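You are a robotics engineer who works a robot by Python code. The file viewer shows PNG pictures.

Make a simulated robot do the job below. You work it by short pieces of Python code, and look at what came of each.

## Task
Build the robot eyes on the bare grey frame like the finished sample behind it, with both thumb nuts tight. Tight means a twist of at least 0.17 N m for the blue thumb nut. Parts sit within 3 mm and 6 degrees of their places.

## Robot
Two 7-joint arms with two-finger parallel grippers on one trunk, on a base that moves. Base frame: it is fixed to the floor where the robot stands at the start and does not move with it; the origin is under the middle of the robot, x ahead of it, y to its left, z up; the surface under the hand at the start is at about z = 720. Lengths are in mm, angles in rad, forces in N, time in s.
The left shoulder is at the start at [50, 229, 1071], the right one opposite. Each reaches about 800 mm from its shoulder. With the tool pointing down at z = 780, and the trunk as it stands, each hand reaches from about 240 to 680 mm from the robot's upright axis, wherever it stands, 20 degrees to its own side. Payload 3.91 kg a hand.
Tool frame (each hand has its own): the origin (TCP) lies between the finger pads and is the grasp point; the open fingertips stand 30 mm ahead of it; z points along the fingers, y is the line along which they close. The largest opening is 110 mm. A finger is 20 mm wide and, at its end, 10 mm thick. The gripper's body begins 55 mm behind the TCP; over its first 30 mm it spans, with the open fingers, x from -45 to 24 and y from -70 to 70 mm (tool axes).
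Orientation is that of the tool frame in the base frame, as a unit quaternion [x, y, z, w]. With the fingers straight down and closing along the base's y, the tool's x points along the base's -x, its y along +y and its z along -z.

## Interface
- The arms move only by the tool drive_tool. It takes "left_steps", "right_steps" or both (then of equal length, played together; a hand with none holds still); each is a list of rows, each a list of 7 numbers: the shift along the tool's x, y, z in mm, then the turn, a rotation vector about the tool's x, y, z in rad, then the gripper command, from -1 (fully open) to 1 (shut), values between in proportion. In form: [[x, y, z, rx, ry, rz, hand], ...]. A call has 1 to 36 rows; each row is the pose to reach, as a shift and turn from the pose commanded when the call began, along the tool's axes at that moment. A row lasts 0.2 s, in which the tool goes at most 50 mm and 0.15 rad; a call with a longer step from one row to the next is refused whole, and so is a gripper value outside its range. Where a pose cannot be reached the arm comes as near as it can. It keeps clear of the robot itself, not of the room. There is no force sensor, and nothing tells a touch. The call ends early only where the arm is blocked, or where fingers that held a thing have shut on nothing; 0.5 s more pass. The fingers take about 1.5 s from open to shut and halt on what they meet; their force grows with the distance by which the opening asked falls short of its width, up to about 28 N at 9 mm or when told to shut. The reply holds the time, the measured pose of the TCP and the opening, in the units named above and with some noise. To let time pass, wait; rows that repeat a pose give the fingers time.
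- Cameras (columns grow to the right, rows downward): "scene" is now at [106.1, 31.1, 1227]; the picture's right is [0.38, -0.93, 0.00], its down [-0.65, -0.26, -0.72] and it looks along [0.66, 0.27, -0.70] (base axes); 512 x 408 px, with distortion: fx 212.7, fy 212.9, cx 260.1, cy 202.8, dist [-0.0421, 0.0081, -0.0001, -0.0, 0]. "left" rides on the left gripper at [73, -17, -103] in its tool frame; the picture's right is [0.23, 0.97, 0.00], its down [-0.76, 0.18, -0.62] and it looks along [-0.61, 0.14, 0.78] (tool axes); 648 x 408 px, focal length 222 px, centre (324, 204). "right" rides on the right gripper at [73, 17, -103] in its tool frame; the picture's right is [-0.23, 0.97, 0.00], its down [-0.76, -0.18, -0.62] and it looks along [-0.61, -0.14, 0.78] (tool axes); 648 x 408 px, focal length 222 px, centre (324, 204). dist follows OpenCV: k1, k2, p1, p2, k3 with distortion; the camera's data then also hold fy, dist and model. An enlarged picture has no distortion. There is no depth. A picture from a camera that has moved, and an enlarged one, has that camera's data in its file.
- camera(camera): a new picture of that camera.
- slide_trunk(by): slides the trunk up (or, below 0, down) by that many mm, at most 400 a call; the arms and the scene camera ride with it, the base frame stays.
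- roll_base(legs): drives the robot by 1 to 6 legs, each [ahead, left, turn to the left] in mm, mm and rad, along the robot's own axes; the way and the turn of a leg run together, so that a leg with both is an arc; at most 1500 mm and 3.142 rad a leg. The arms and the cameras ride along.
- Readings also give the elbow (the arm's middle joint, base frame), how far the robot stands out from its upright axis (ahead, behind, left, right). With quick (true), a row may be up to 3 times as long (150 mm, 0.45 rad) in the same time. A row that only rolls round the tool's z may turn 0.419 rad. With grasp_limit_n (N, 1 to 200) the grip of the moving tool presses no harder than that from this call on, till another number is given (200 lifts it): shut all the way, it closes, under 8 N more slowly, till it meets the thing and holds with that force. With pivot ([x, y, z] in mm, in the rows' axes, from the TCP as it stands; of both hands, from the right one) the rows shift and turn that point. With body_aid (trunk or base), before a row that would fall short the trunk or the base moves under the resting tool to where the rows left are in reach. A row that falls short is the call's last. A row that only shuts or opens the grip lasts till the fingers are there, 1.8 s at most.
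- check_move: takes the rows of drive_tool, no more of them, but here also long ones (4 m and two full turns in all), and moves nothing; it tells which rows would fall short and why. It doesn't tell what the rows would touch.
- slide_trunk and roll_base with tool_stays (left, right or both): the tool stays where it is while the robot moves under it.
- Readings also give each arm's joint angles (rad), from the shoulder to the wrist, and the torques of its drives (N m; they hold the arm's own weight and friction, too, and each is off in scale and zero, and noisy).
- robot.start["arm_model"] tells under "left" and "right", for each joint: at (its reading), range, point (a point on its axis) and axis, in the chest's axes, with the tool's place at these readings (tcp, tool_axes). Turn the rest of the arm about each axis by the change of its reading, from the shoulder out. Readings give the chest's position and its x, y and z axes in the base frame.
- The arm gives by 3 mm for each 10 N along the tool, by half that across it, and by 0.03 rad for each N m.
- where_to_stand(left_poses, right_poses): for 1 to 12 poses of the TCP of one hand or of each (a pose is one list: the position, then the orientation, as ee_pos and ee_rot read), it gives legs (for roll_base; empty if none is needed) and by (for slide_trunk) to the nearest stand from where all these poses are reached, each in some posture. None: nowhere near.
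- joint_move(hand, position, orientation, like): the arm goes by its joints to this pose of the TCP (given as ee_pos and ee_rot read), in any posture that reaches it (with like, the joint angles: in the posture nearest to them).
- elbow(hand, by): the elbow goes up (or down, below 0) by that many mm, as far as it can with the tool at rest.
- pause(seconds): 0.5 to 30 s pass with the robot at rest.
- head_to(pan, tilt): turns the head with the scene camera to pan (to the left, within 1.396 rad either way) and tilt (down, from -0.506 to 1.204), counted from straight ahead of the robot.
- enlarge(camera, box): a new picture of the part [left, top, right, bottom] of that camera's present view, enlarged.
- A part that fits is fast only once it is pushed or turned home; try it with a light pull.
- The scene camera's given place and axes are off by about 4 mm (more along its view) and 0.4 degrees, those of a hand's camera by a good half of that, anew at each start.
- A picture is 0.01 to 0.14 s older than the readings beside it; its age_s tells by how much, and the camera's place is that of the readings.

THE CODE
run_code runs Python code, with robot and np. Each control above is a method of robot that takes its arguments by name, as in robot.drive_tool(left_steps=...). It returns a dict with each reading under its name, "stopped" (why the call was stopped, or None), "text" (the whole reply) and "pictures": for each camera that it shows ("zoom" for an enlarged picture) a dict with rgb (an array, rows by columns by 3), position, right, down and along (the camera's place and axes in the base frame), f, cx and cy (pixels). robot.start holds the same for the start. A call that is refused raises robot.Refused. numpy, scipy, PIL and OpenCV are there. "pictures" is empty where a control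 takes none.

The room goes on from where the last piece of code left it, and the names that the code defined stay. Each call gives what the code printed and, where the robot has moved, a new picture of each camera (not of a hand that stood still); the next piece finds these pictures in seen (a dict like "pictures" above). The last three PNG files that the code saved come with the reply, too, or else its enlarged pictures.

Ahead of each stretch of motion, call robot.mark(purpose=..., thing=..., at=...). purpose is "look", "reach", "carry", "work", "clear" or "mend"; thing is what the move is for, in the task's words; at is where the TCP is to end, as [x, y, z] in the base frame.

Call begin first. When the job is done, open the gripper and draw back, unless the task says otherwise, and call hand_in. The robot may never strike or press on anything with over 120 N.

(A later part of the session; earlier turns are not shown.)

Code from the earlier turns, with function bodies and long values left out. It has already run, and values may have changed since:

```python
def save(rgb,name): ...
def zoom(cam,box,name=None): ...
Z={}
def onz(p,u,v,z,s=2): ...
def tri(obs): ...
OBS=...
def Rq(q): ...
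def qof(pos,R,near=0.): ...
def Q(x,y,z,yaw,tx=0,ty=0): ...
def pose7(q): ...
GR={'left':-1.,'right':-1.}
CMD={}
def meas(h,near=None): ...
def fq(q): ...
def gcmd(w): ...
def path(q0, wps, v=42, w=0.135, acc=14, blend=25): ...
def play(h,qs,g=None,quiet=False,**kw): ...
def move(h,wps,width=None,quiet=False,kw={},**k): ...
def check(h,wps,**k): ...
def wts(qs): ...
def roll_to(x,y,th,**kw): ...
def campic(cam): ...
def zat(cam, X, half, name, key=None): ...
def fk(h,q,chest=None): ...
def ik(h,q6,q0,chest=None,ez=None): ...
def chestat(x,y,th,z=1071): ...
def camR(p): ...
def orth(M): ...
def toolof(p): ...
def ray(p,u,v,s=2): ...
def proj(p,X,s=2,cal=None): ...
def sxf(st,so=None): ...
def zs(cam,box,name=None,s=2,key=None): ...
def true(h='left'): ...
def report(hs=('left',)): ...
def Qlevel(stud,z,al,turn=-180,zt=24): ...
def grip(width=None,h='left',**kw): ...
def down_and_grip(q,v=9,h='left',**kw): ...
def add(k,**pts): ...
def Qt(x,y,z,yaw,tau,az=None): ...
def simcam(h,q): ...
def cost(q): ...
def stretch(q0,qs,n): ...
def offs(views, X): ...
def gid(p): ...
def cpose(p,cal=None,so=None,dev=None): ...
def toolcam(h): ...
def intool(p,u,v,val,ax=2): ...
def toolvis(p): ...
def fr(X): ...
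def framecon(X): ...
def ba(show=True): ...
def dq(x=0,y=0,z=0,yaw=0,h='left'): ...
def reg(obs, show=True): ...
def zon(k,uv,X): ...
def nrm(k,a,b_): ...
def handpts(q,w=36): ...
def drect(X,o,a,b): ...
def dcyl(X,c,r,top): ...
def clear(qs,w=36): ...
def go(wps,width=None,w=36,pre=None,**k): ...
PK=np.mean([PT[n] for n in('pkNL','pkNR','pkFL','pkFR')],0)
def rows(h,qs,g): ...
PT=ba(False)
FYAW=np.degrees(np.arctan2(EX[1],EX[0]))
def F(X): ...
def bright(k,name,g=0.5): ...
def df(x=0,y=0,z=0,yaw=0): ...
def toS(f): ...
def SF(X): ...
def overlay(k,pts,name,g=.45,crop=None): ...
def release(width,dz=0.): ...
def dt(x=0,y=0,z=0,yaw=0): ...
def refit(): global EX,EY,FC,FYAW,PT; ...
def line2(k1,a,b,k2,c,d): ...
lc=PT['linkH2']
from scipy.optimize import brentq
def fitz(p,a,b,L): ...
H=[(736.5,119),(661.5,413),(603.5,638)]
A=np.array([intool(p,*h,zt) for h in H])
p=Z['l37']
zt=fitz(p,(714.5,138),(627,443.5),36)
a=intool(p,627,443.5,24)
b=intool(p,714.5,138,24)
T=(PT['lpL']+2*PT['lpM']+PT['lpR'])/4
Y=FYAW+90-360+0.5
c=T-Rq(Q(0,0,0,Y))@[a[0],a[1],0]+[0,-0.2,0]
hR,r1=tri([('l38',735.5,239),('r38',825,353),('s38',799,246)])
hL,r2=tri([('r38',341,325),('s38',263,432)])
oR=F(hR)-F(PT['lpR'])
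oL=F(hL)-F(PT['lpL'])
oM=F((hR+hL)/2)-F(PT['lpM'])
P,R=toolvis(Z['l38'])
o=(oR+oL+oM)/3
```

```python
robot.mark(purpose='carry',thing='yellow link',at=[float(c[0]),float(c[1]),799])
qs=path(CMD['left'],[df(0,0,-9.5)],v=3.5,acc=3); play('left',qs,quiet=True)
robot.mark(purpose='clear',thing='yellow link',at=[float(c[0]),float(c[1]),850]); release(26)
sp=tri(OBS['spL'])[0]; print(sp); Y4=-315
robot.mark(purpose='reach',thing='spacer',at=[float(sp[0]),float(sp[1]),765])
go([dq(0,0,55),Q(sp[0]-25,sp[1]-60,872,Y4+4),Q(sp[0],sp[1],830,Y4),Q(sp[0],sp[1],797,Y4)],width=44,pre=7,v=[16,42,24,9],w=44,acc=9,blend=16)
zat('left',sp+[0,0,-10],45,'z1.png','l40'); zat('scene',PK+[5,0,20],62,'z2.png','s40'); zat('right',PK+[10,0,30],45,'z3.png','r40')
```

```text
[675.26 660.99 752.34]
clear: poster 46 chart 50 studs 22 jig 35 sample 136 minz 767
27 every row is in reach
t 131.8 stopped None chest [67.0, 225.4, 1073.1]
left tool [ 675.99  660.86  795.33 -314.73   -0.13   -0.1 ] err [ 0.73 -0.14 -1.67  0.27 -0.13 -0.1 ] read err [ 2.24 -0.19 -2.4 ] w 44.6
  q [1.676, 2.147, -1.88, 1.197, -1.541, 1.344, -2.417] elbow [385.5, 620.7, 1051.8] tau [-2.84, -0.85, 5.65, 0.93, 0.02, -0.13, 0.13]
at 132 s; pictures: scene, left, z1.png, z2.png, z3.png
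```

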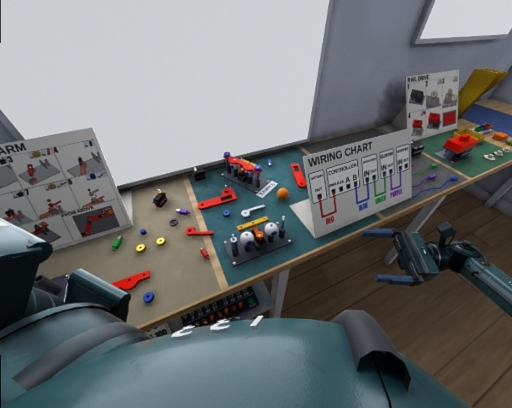

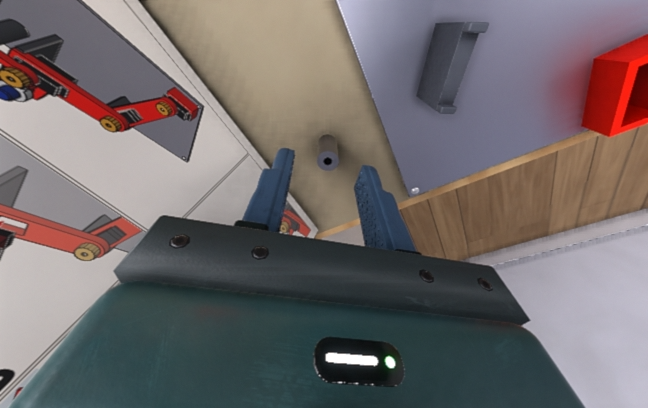

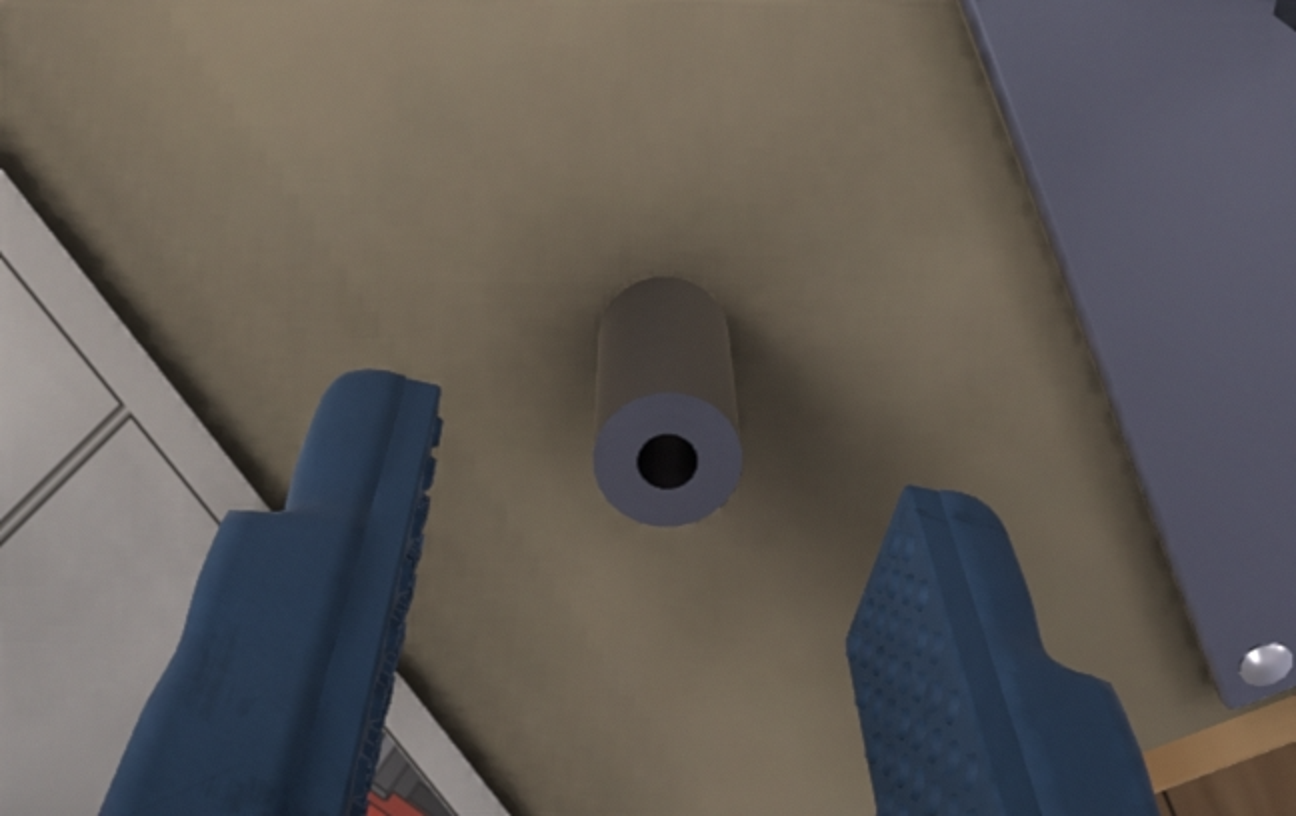

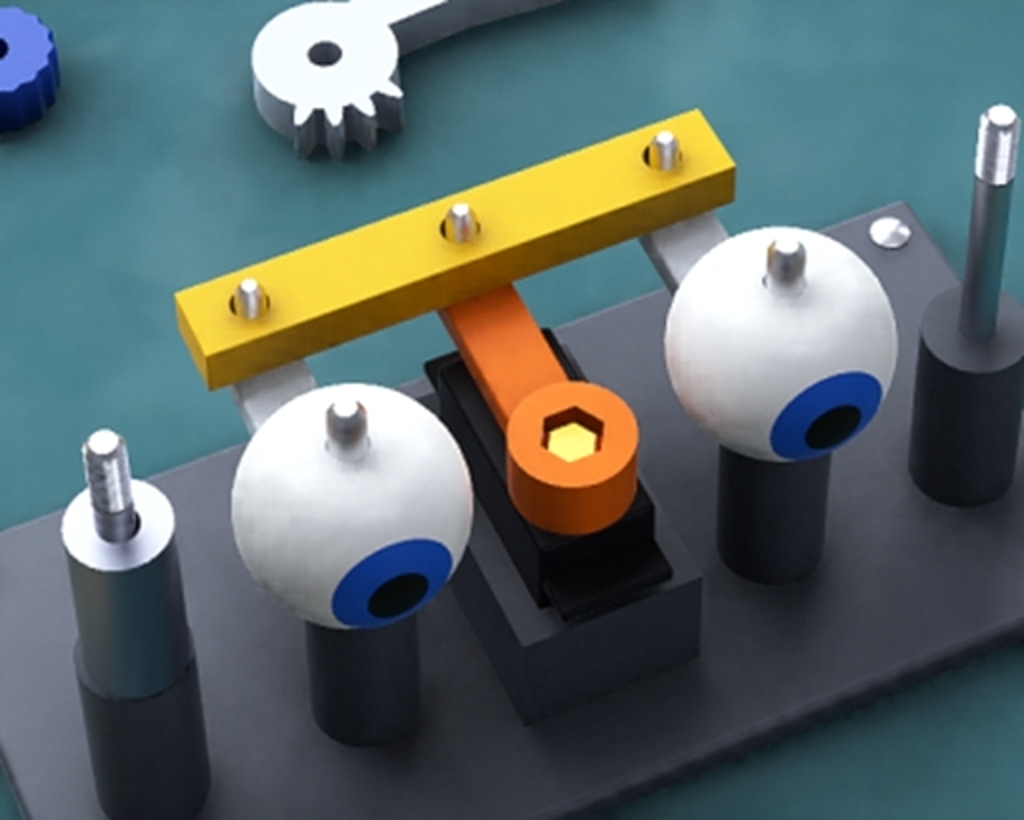

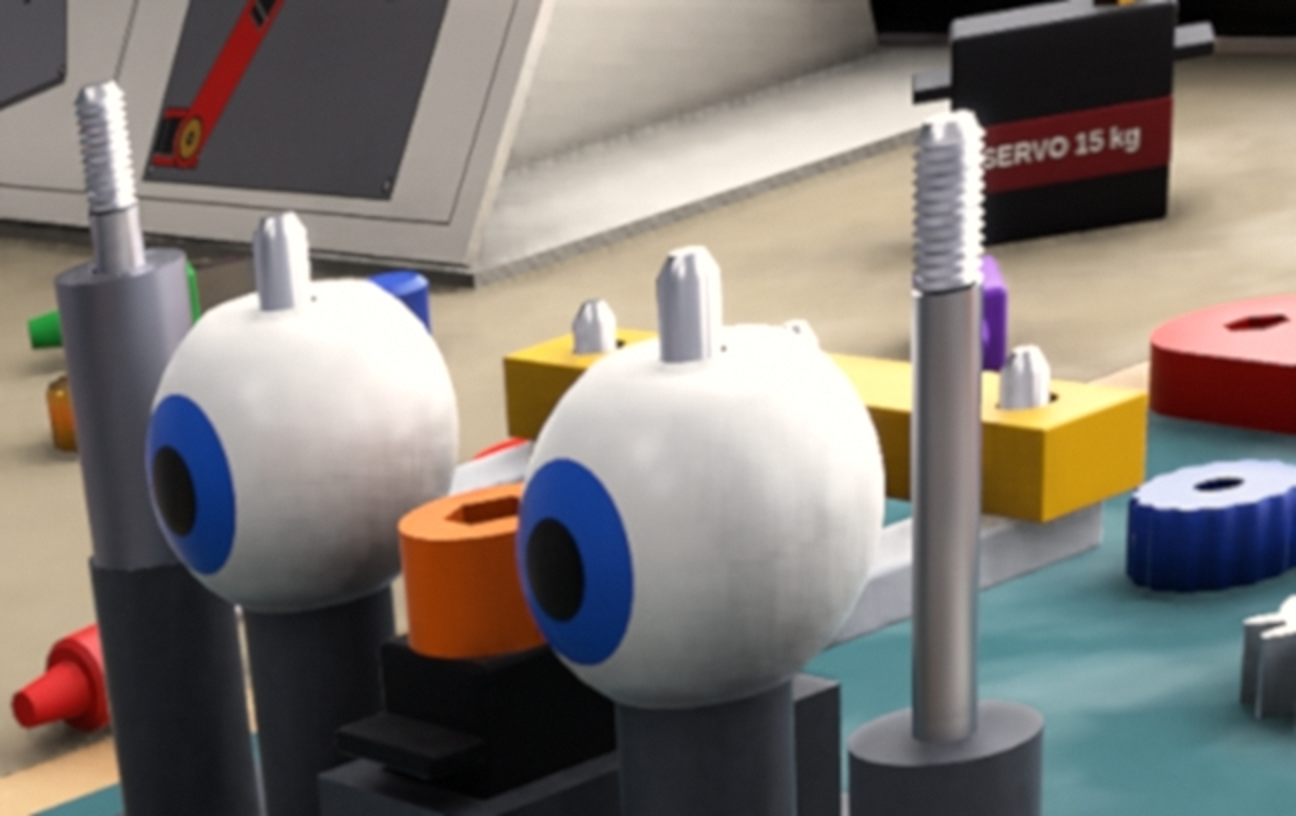

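```python
p=Z['l40']; zt=fitz(p,(594,459),(742,459),16); a=intool(p,667.5,461,43); print(zt,a)
assert np.hypot(a[0],a[1])<3
robot.mark(purpose='reach',thing='spacer',at=[float(sp[0]),float(sp[1]),765])
down_and_grip(dt(a[0]*.7,a[1]*.8,-30),v=7)
zat('left',sp+[0,0,-10],36,'z1.png','l41')
```

```text
45.0453851185653 [ 0.08  1.33 43.  ]
t 134.3 stopped None chest [66.8, 226.6, 1072.3]
left tool [ 673.28  661.99  766.35 -314.71   -0.06   -0.16] err [-1.18  0.28 -0.65  0.29 -0.06 -0.16] read err [ 0.83 -1.2  -0.8 ] w 13.8
  q [1.731, 2.14, -1.979, 1.169, -1.541, 1.283, -2.428] elbow [389.9, 618.1, 1038.4] tau [-3.05, -1.57, 5.28, 0.39, -0.02, -0.04, 0.09]
at 134 s; pictures: scene, left, z1.png
```

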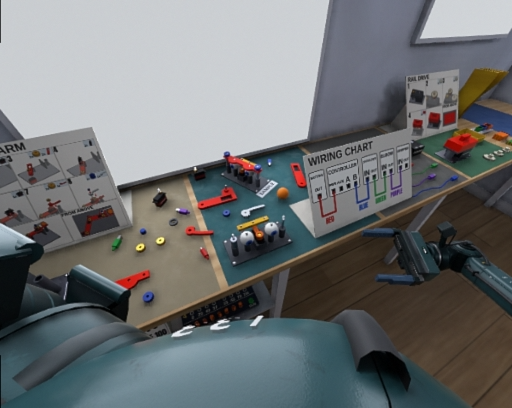

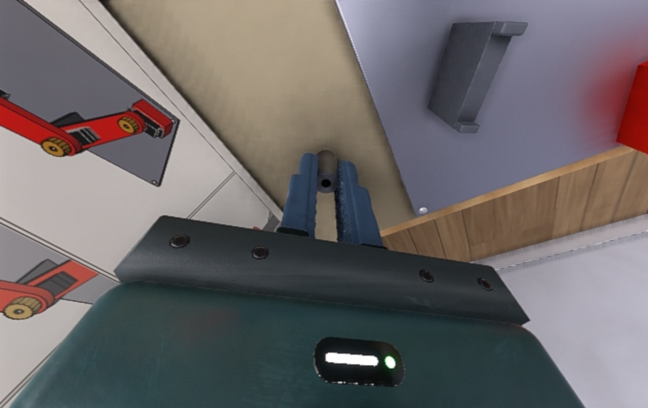

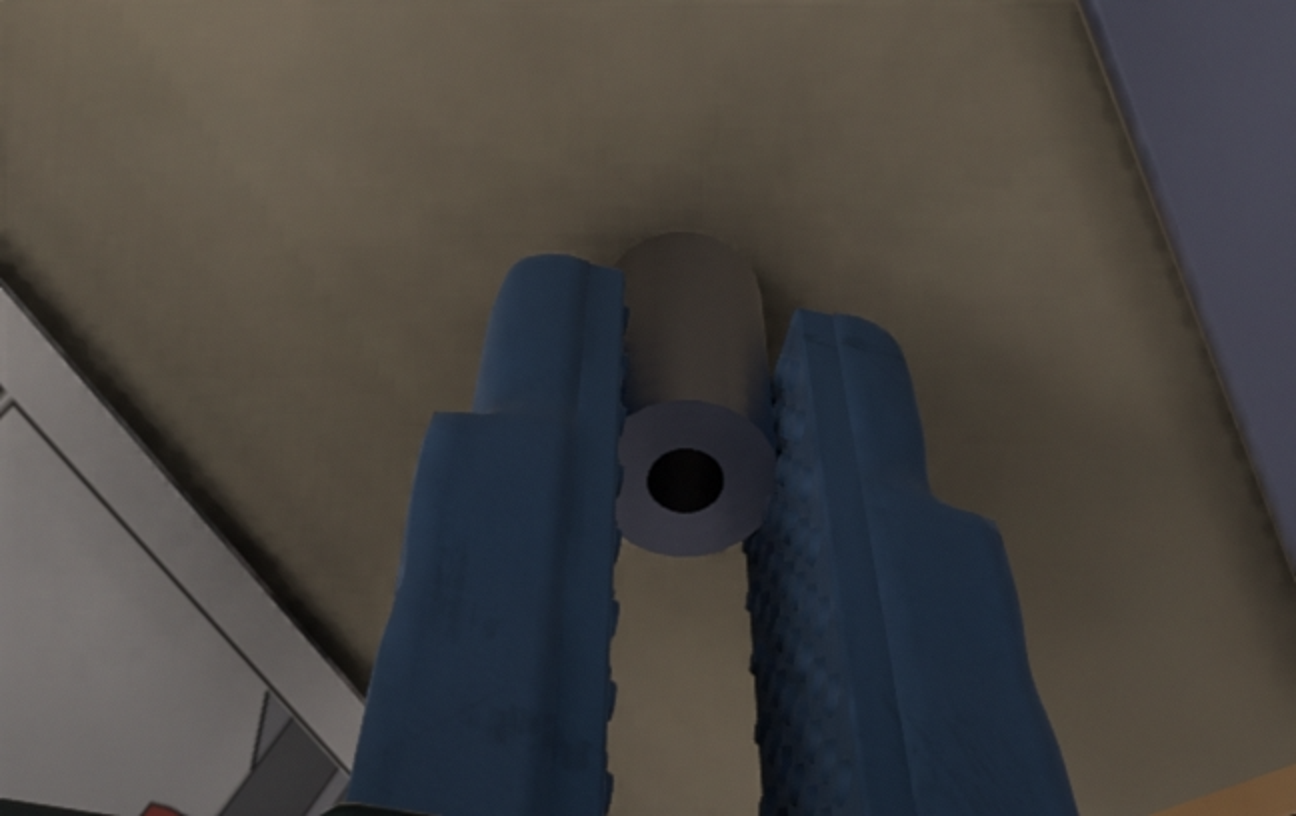

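```python
a=intool(Z['l41'],685.5,480.5,14); print(a)
T=PT['studR']; Y=-440; c=T-Rq(Q(0,0,0,Y))@[a[0],a[1],0]+[0,-0.5,0]
robot.mark(purpose='carry',thing='spacer',at=[float(c[0]),float(c[1]),807])
go([dq(0,0,100),Q(c[0]+25,c[1]+70,885,Y+10),Q(c[0],c[1],883,Y),Q(c[0],c[1],861.5,Y)],v=[24,45,24,6],w=16,acc=9,blend=20)
zat('left',T+[0,15,0],56,'z1.png','l42'); zat('right',T+[0,10,10],40,'z2.png','r42'); zat('scene',T+[0,10,5],50,'z3.png','s42')
```

```text
[-0.35 -0.24 14.  ]
clear: poster 45 chart 57 studs 21 jig 41 sample 178 minz 744
28 every row is in reach
t 140.3 stopped None chest [66.8, 225.5, 1071.0]
left tool [ 458.64  -67.61  863.6  -440.15    0.1     0.15] err [ 0.22 -0.56  2.1  -0.15  0.1   0.15] read err [ 1.18 -0.05  1.9 ] w 13.8
  q [1.527, 0.557, -1.569, 1.658, -1.607, 1.553, -2.557] elbow [562.1, 216.9, 1057.2] tau [13.13, 1.27, 6.6, 1.26, -0.05, -0.11, 0.18]
at 140 s; pictures: scene, left, z1.png, z2.png, z3.png
```

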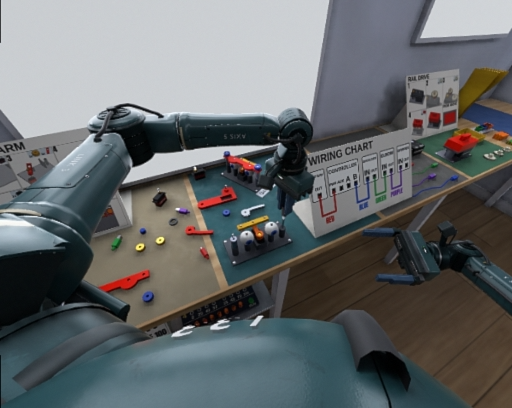

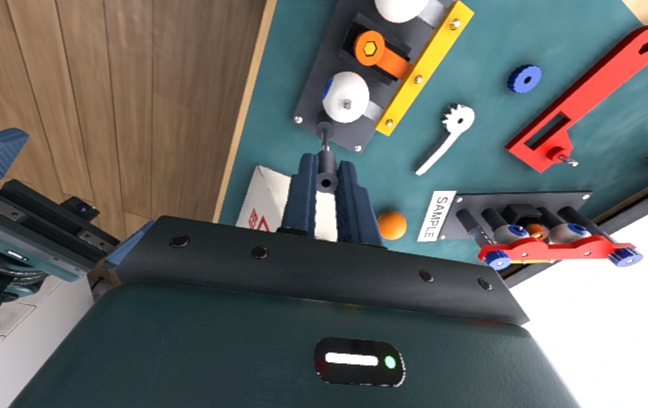

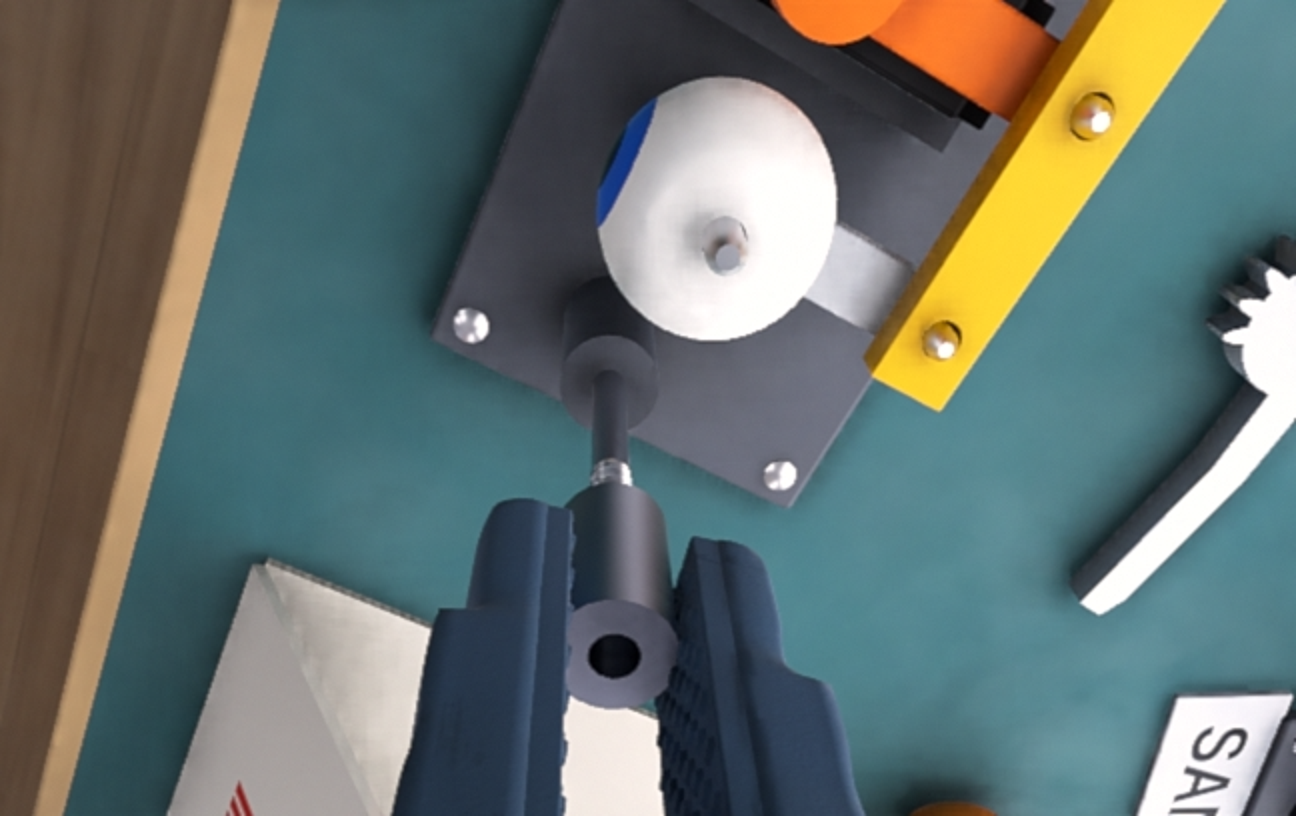

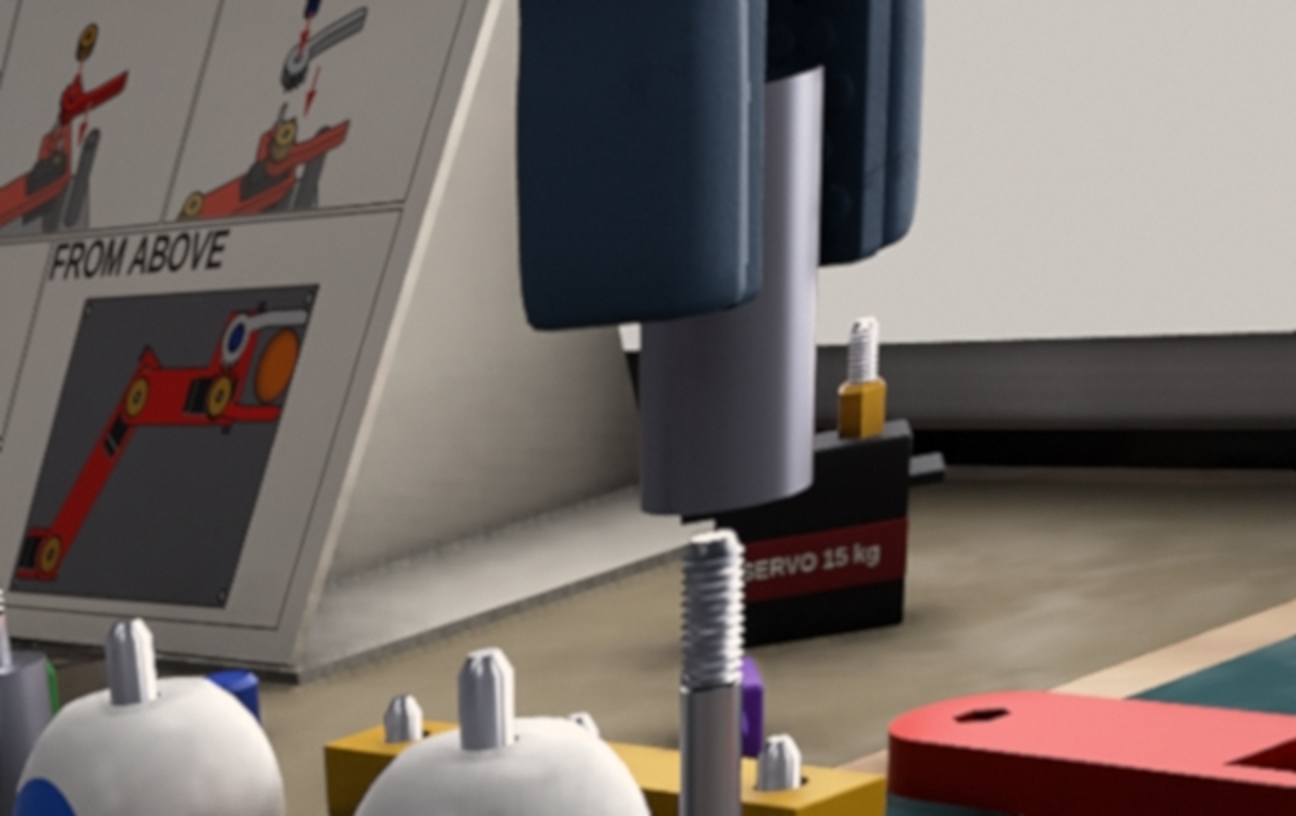

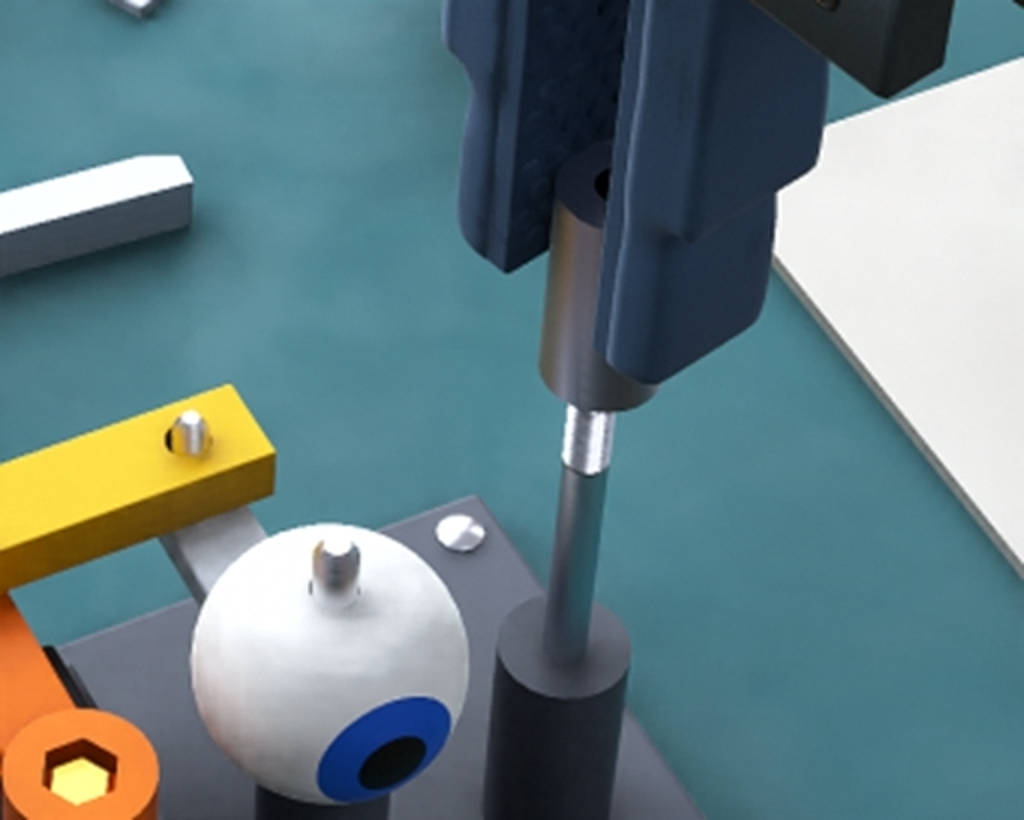

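```python
print(CMD, GR)
report()
```

```text
{'left': array([458.42, -67.05, 861.5 ,  -7.68,   0.  ,   0.  ]), 'right': array([ 254.96, -214.72,  793.51,   -2.09,    1.32,   -0.83])} {'left': 1.0, 'right': -1.0}
t 140.3 stopped None chest [66.8, 225.5, 1071.0]
left tool [ 458.64  -67.61  863.6  -440.15    0.1     0.15] err [ 0.22 -0.56  2.1  -0.15  0.1   0.15] read err [ 1.18 -0.05  1.9 ] w 13.8
  q [1.527, 0.557, -1.569, 1.658, -1.607, 1.553, -2.557] elbow [562.1, 216.9, 1057.2] tau [13.13, 1.27, 6.6, 1.26, -0.05, -0.11, 0.18]
at 140 s; pictures: none, as the robot has not moved
```

```python
X=PT['studR']+np.array([0,0,5])
zat('left',X,28,'z1.png','l43'); zat('right',X,22,'z2.png','r43'); zat('scene',X,85,'z3.png','s43')
```

```text
at 140 s; pictures: z1.png, z2.png, z3.png
```

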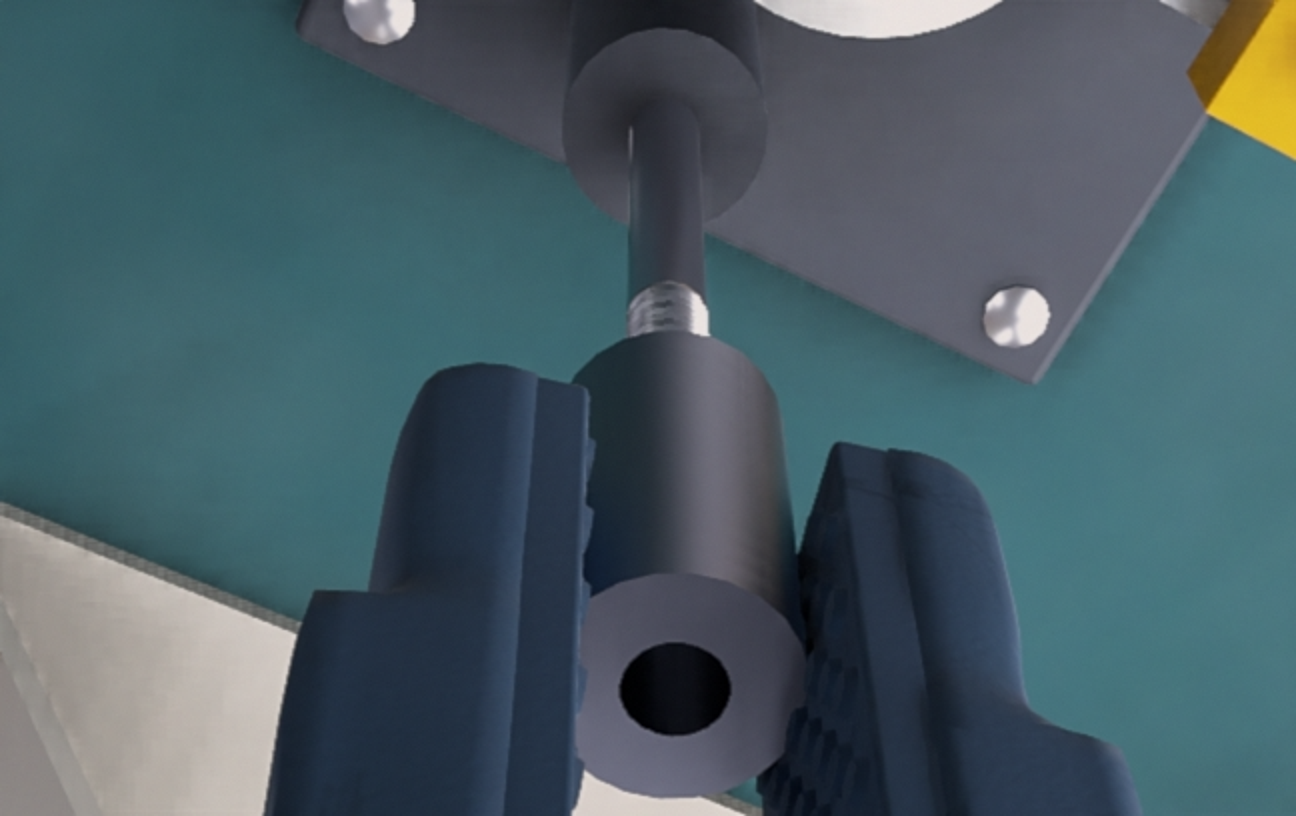

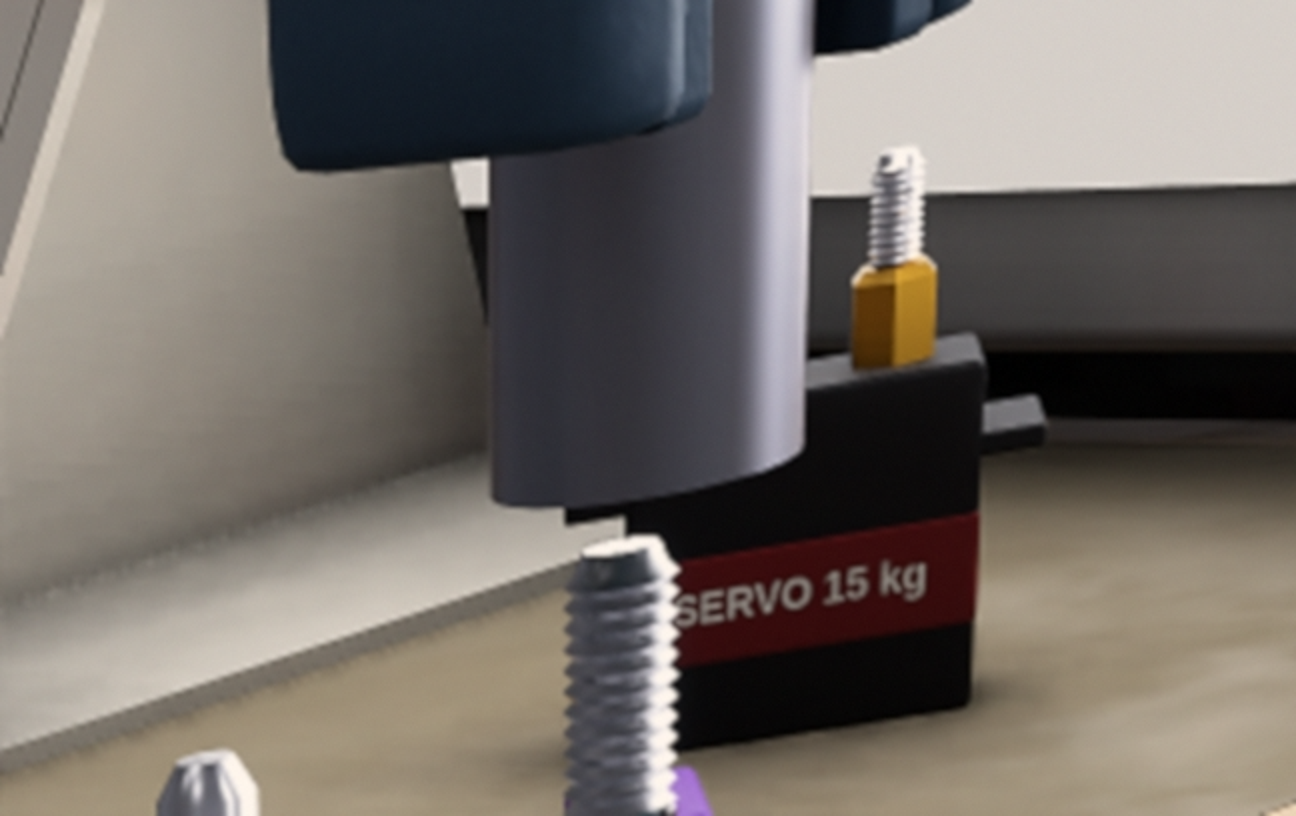

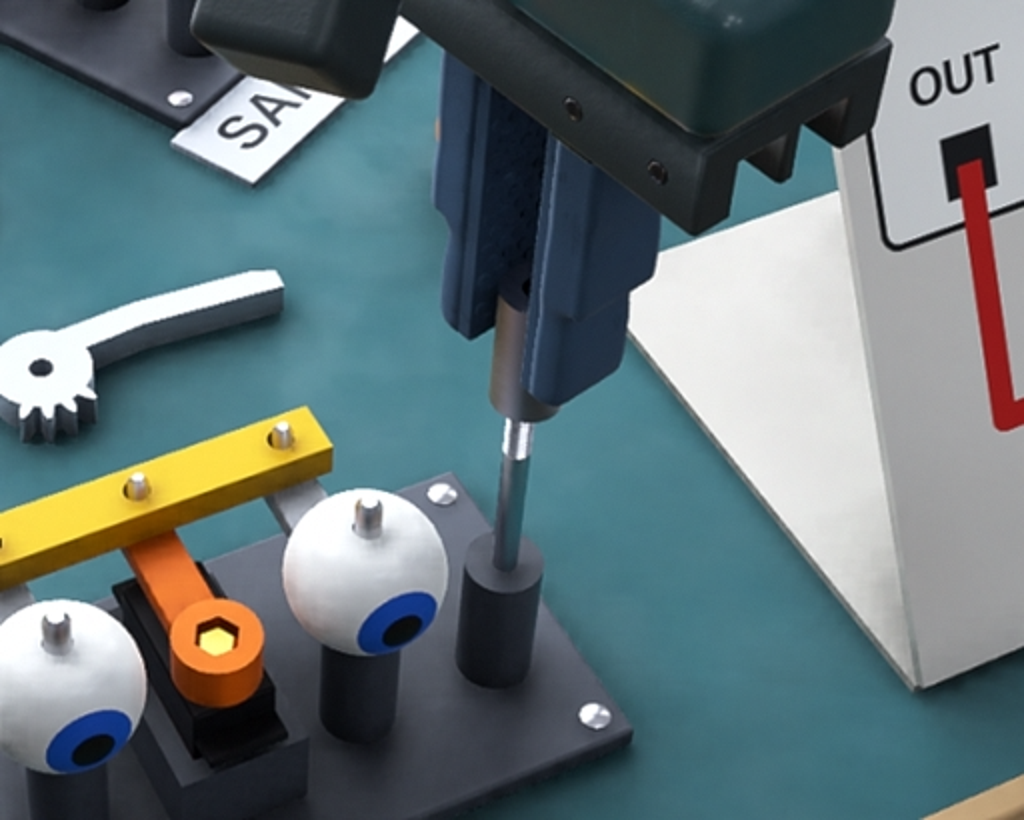

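```python
x=offs([('r43',(648,470),(623,546)),('l43',(673,430),(668,310)),('s43',(525.5,392),(517,440))],PT['studR'])
x=offs([('r43',(648,470),(623,546)),('l43',(675,689),(668,310))],PT['studR'])
```

```text
r43 az 44.8 off(left+) -1.26 z part 814.81 z target 811.46
l43 az -66.0 off(left+) 0.22 z part 818.87 z target 799.51
s43 az -37.8 off(left+) -0.62 z part 817.83 z target 802.44
offset [ 0.66 -1.19] res [-0.05 -0.1   0.09]
r43 az 44.8 off(left+) -1.26 z part 814.81 z target 811.46
l43 az -66.0 off(left+) 0.08 z part 851.16 z target 799.51
offset [ 0.61 -1.18] res [ 0. -0.]
at 140 s; pictures: none, as the robot has not moved
```

```python
robot.mark(purpose='carry',thing='spacer',at=[458,-66.2,806])
move('left',[dq(-0.45,0.85,-0.5),dq(-0.45,0.85,-9)],v=[2,3],acc=3,blend=0.5)
X=PT['studR']+np.array([0,0,0])
zat('left',X,28,'z1.png','l44'); zat('right',X,22,'z2.png','r44');
```

```text
t 141.5 stopped None chest [66.8, 225.6, 1071.0]
left tool [ 458.78  -66.51  854.05 -440.04    0.13    0.19] err [ 0.81 -0.31  1.55 -0.04  0.13  0.19] read err [ 0.03 -0.1   2.1 ] w 13.8
  q [1.513, 0.559, -1.576, 1.665, -1.621, 1.538, -2.552] elbow [559.8, 216.5, 1057.5] tau [12.51, 0.45, 5.89, 0.68, 0.13, -0.08, 0.09]
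at 142 s; pictures: scene, left, z1.png, z2.png
```

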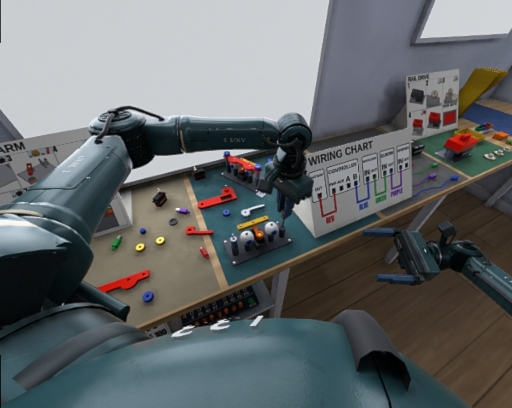

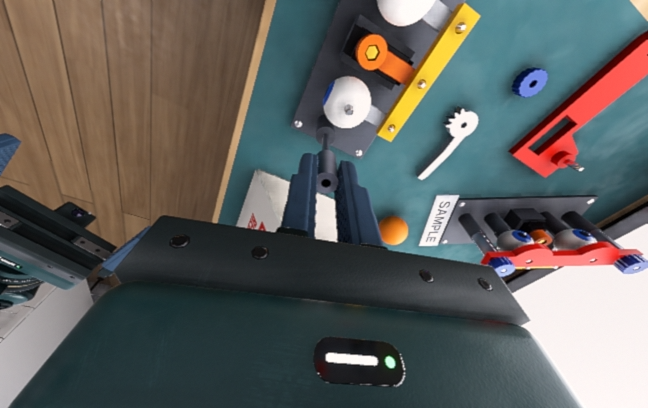

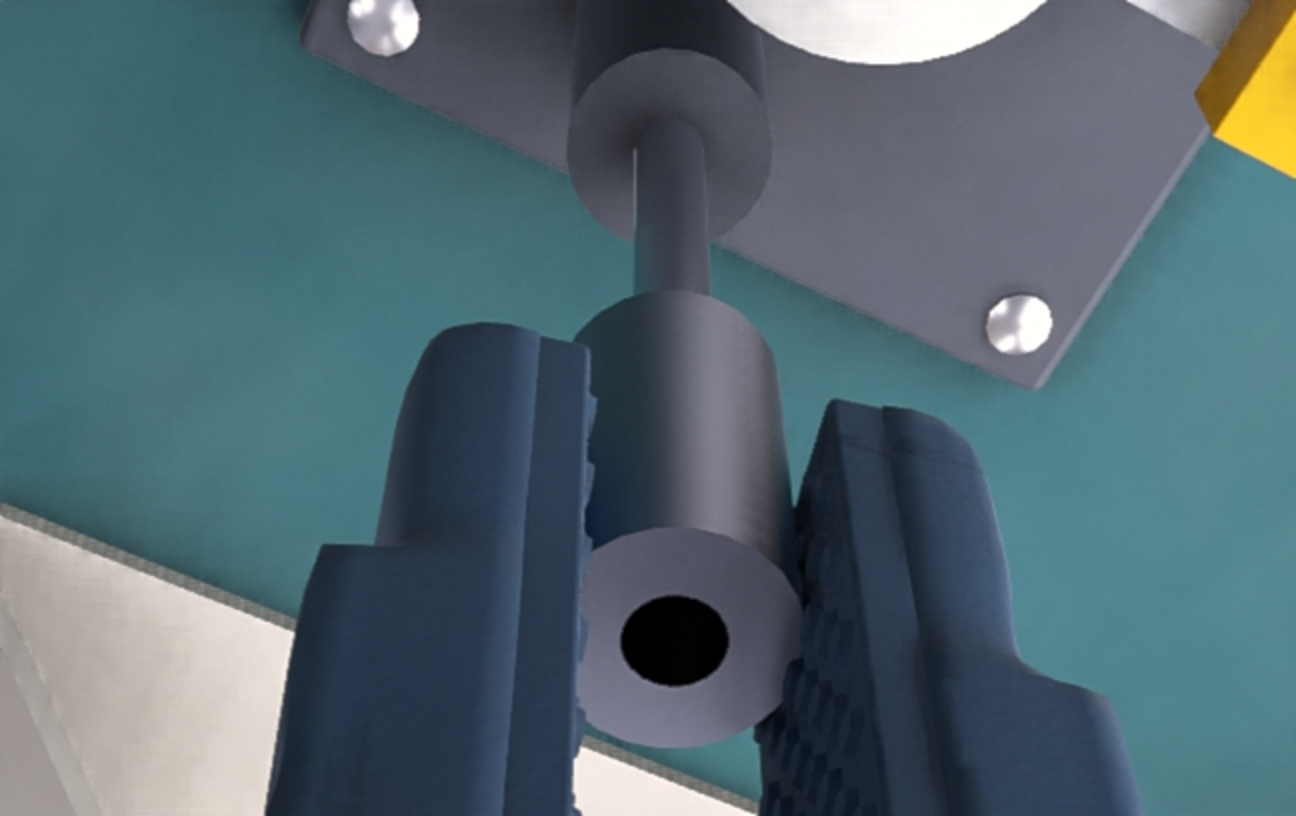

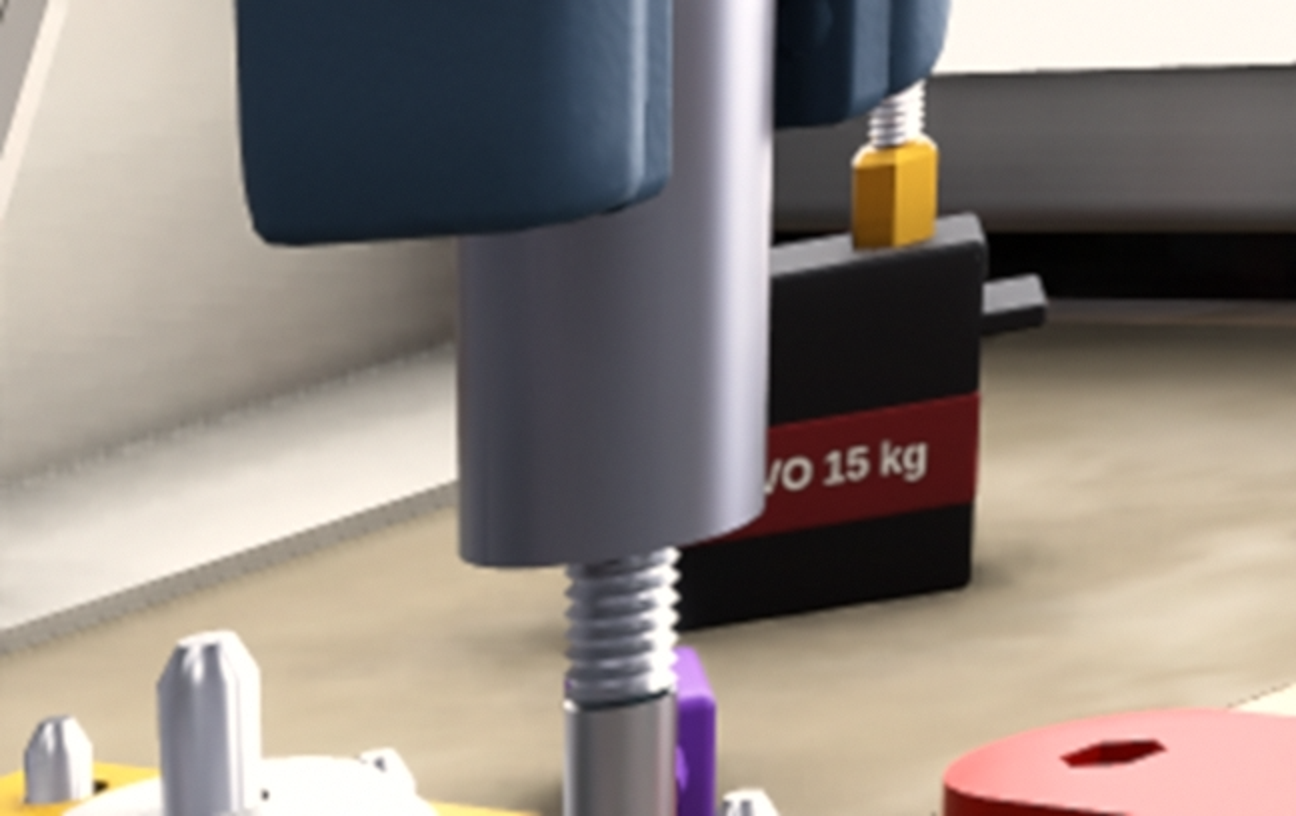

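```python
print(zon('r44',(613,533),PT['studR']))
move('left',[dq(0.1,-0.2,-40),dq(0.1,-0.2,-45)],v=[10,4],acc=5,blend=2)
X=PT['studR']+np.array([0,0,-30])
zat('left',X,40,'z1.png','l45'); zat('right',X,40,'z2.png','r45');
```

```text
806.4241527011445
t 143.2 stopped None chest [66.8, 225.5, 1071.0]
left tool [ 458.57  -66.47  808.78 -440.12    0.12    0.15] err [ 0.5  -0.06  1.28 -0.12  0.12  0.15] read err [ 1.23 -0.4   2.6 ] w 13.8
  q [1.44, 0.55, -1.616, 1.637, -1.688, 1.464, -2.562] elbow [561.8, 216.5, 1033.5] tau [12.77, 0.55, 6.12, 1.42, -0.16, -0.02, 0.17]
at 143 s; pictures: scene, left, z1.png, z2.png
```

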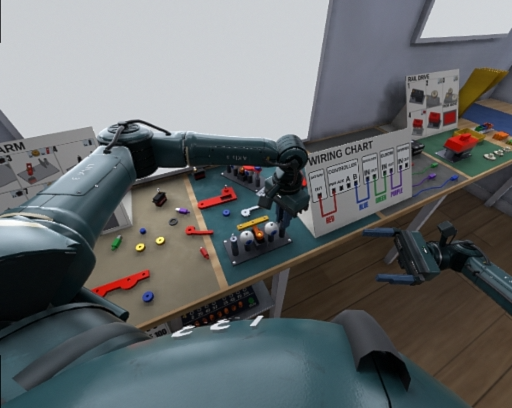

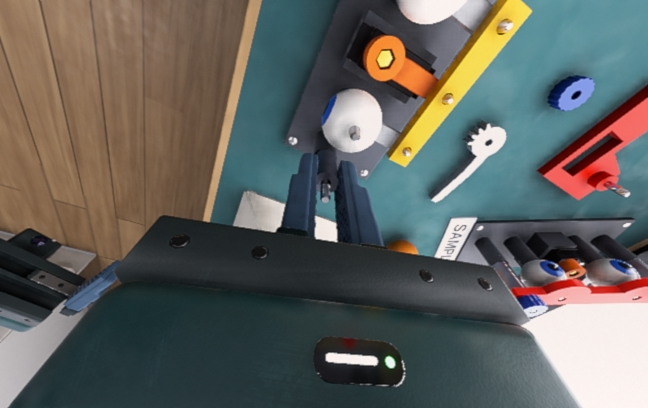

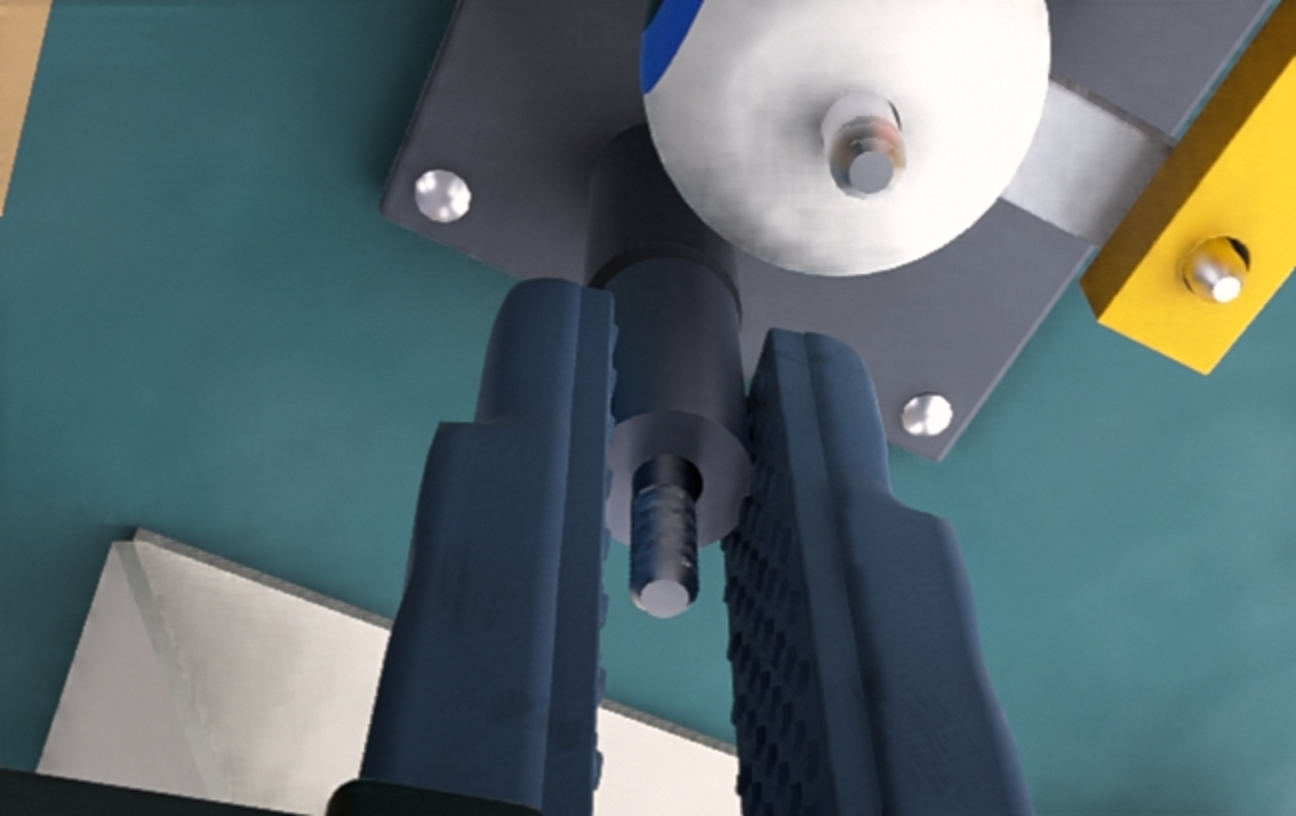

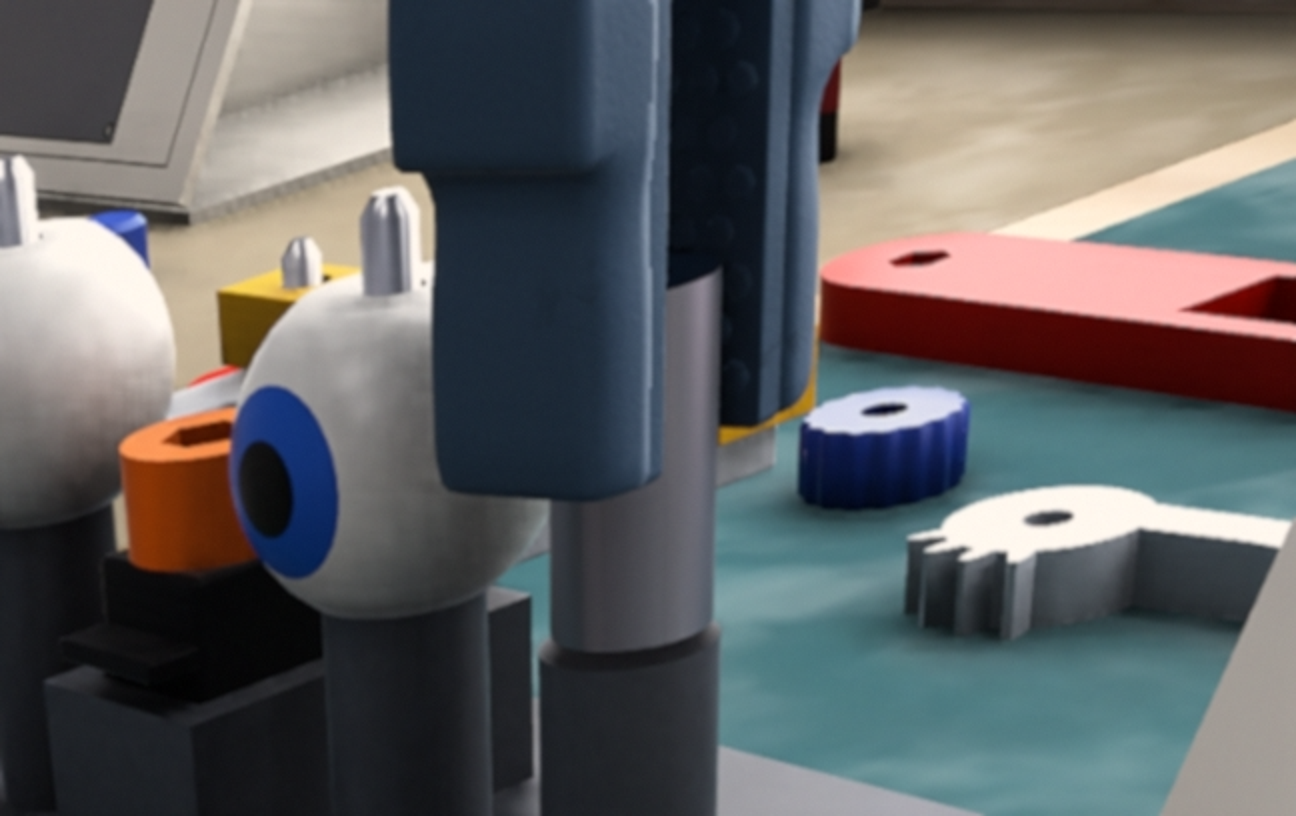

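```python
q0=dq(0,0,-1.3)
wps=[q0+np.r_[0,0,58,0,0,0], Q(500,200,870,-340), Q(524.8,381,815,-274), Q(524.8,381,772,-274)]
qs=path(q0,wps,v=[16,45,45,12],blend=22); print(len(qs)); clear(qs,40)
print(robot.check_move(left_steps=rows('left',qs,gcmd(40)))['text'] if len(qs)<=36 else '')
print({k:v for k,v in PT.items() if 'brow' in k})
```

```text
28
clear: poster 163 chart 50 studs 18 jig 88 sample 157 minz 742
every row is in reach
{'browH1': array([520.09, 309.48, 727.13]), 'browH2': array([522.43, 345.34, 727.38]), 'browH3': array([527.11, 417.17, 727.61]), 'browH4': array([529.64, 453.14, 727.43])}
at 143 s; pictures: scene
```

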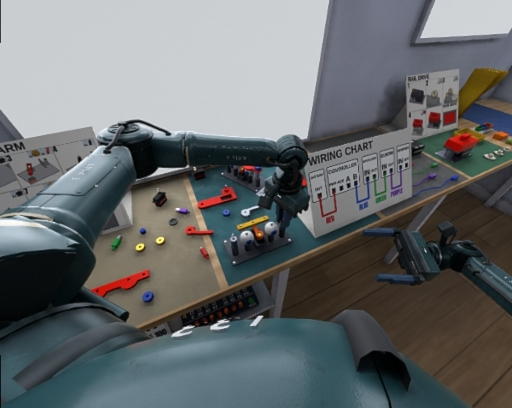

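```python
release(38,-1.3)
robot.mark(purpose='reach',thing='brow',at=[524.8,381,752])
go(wps,w=38,v=[16,45,45,12],blend=22)
X=np.array([524.8,381,727.3])
zat('left',X,45,'z1.png','l46'); zs('left',[160,0,490,230],'z2.png',key='l46w'); zat('scene',X,110,'z3.png','s46');
```

```text
clear: poster 163 chart 50 studs 17 jig 88 sample 157 minz 742
28 every row is in reach
t 150.1 stopped None chest [66.8, 225.6, 1070.6]
left tool [ 524.19  382.15  771.86 -273.83   -0.24   -0.14] err [-0.61  1.15 -0.14  0.17 -0.24 -0.14] read err [-1.1  0.5  0.7] w 38.2
  q [1.386, 2.126, -1.913, 2.335, -1.861, 1.143, -0.504] elbow [393.2, 621.8, 1089.3] tau [-1.41, 2.9, 4.17, 2.14, -0.14, -0.13, 0.16]
at 150 s; pictures: scene, left, z1.png, z2.png, z3.png
```

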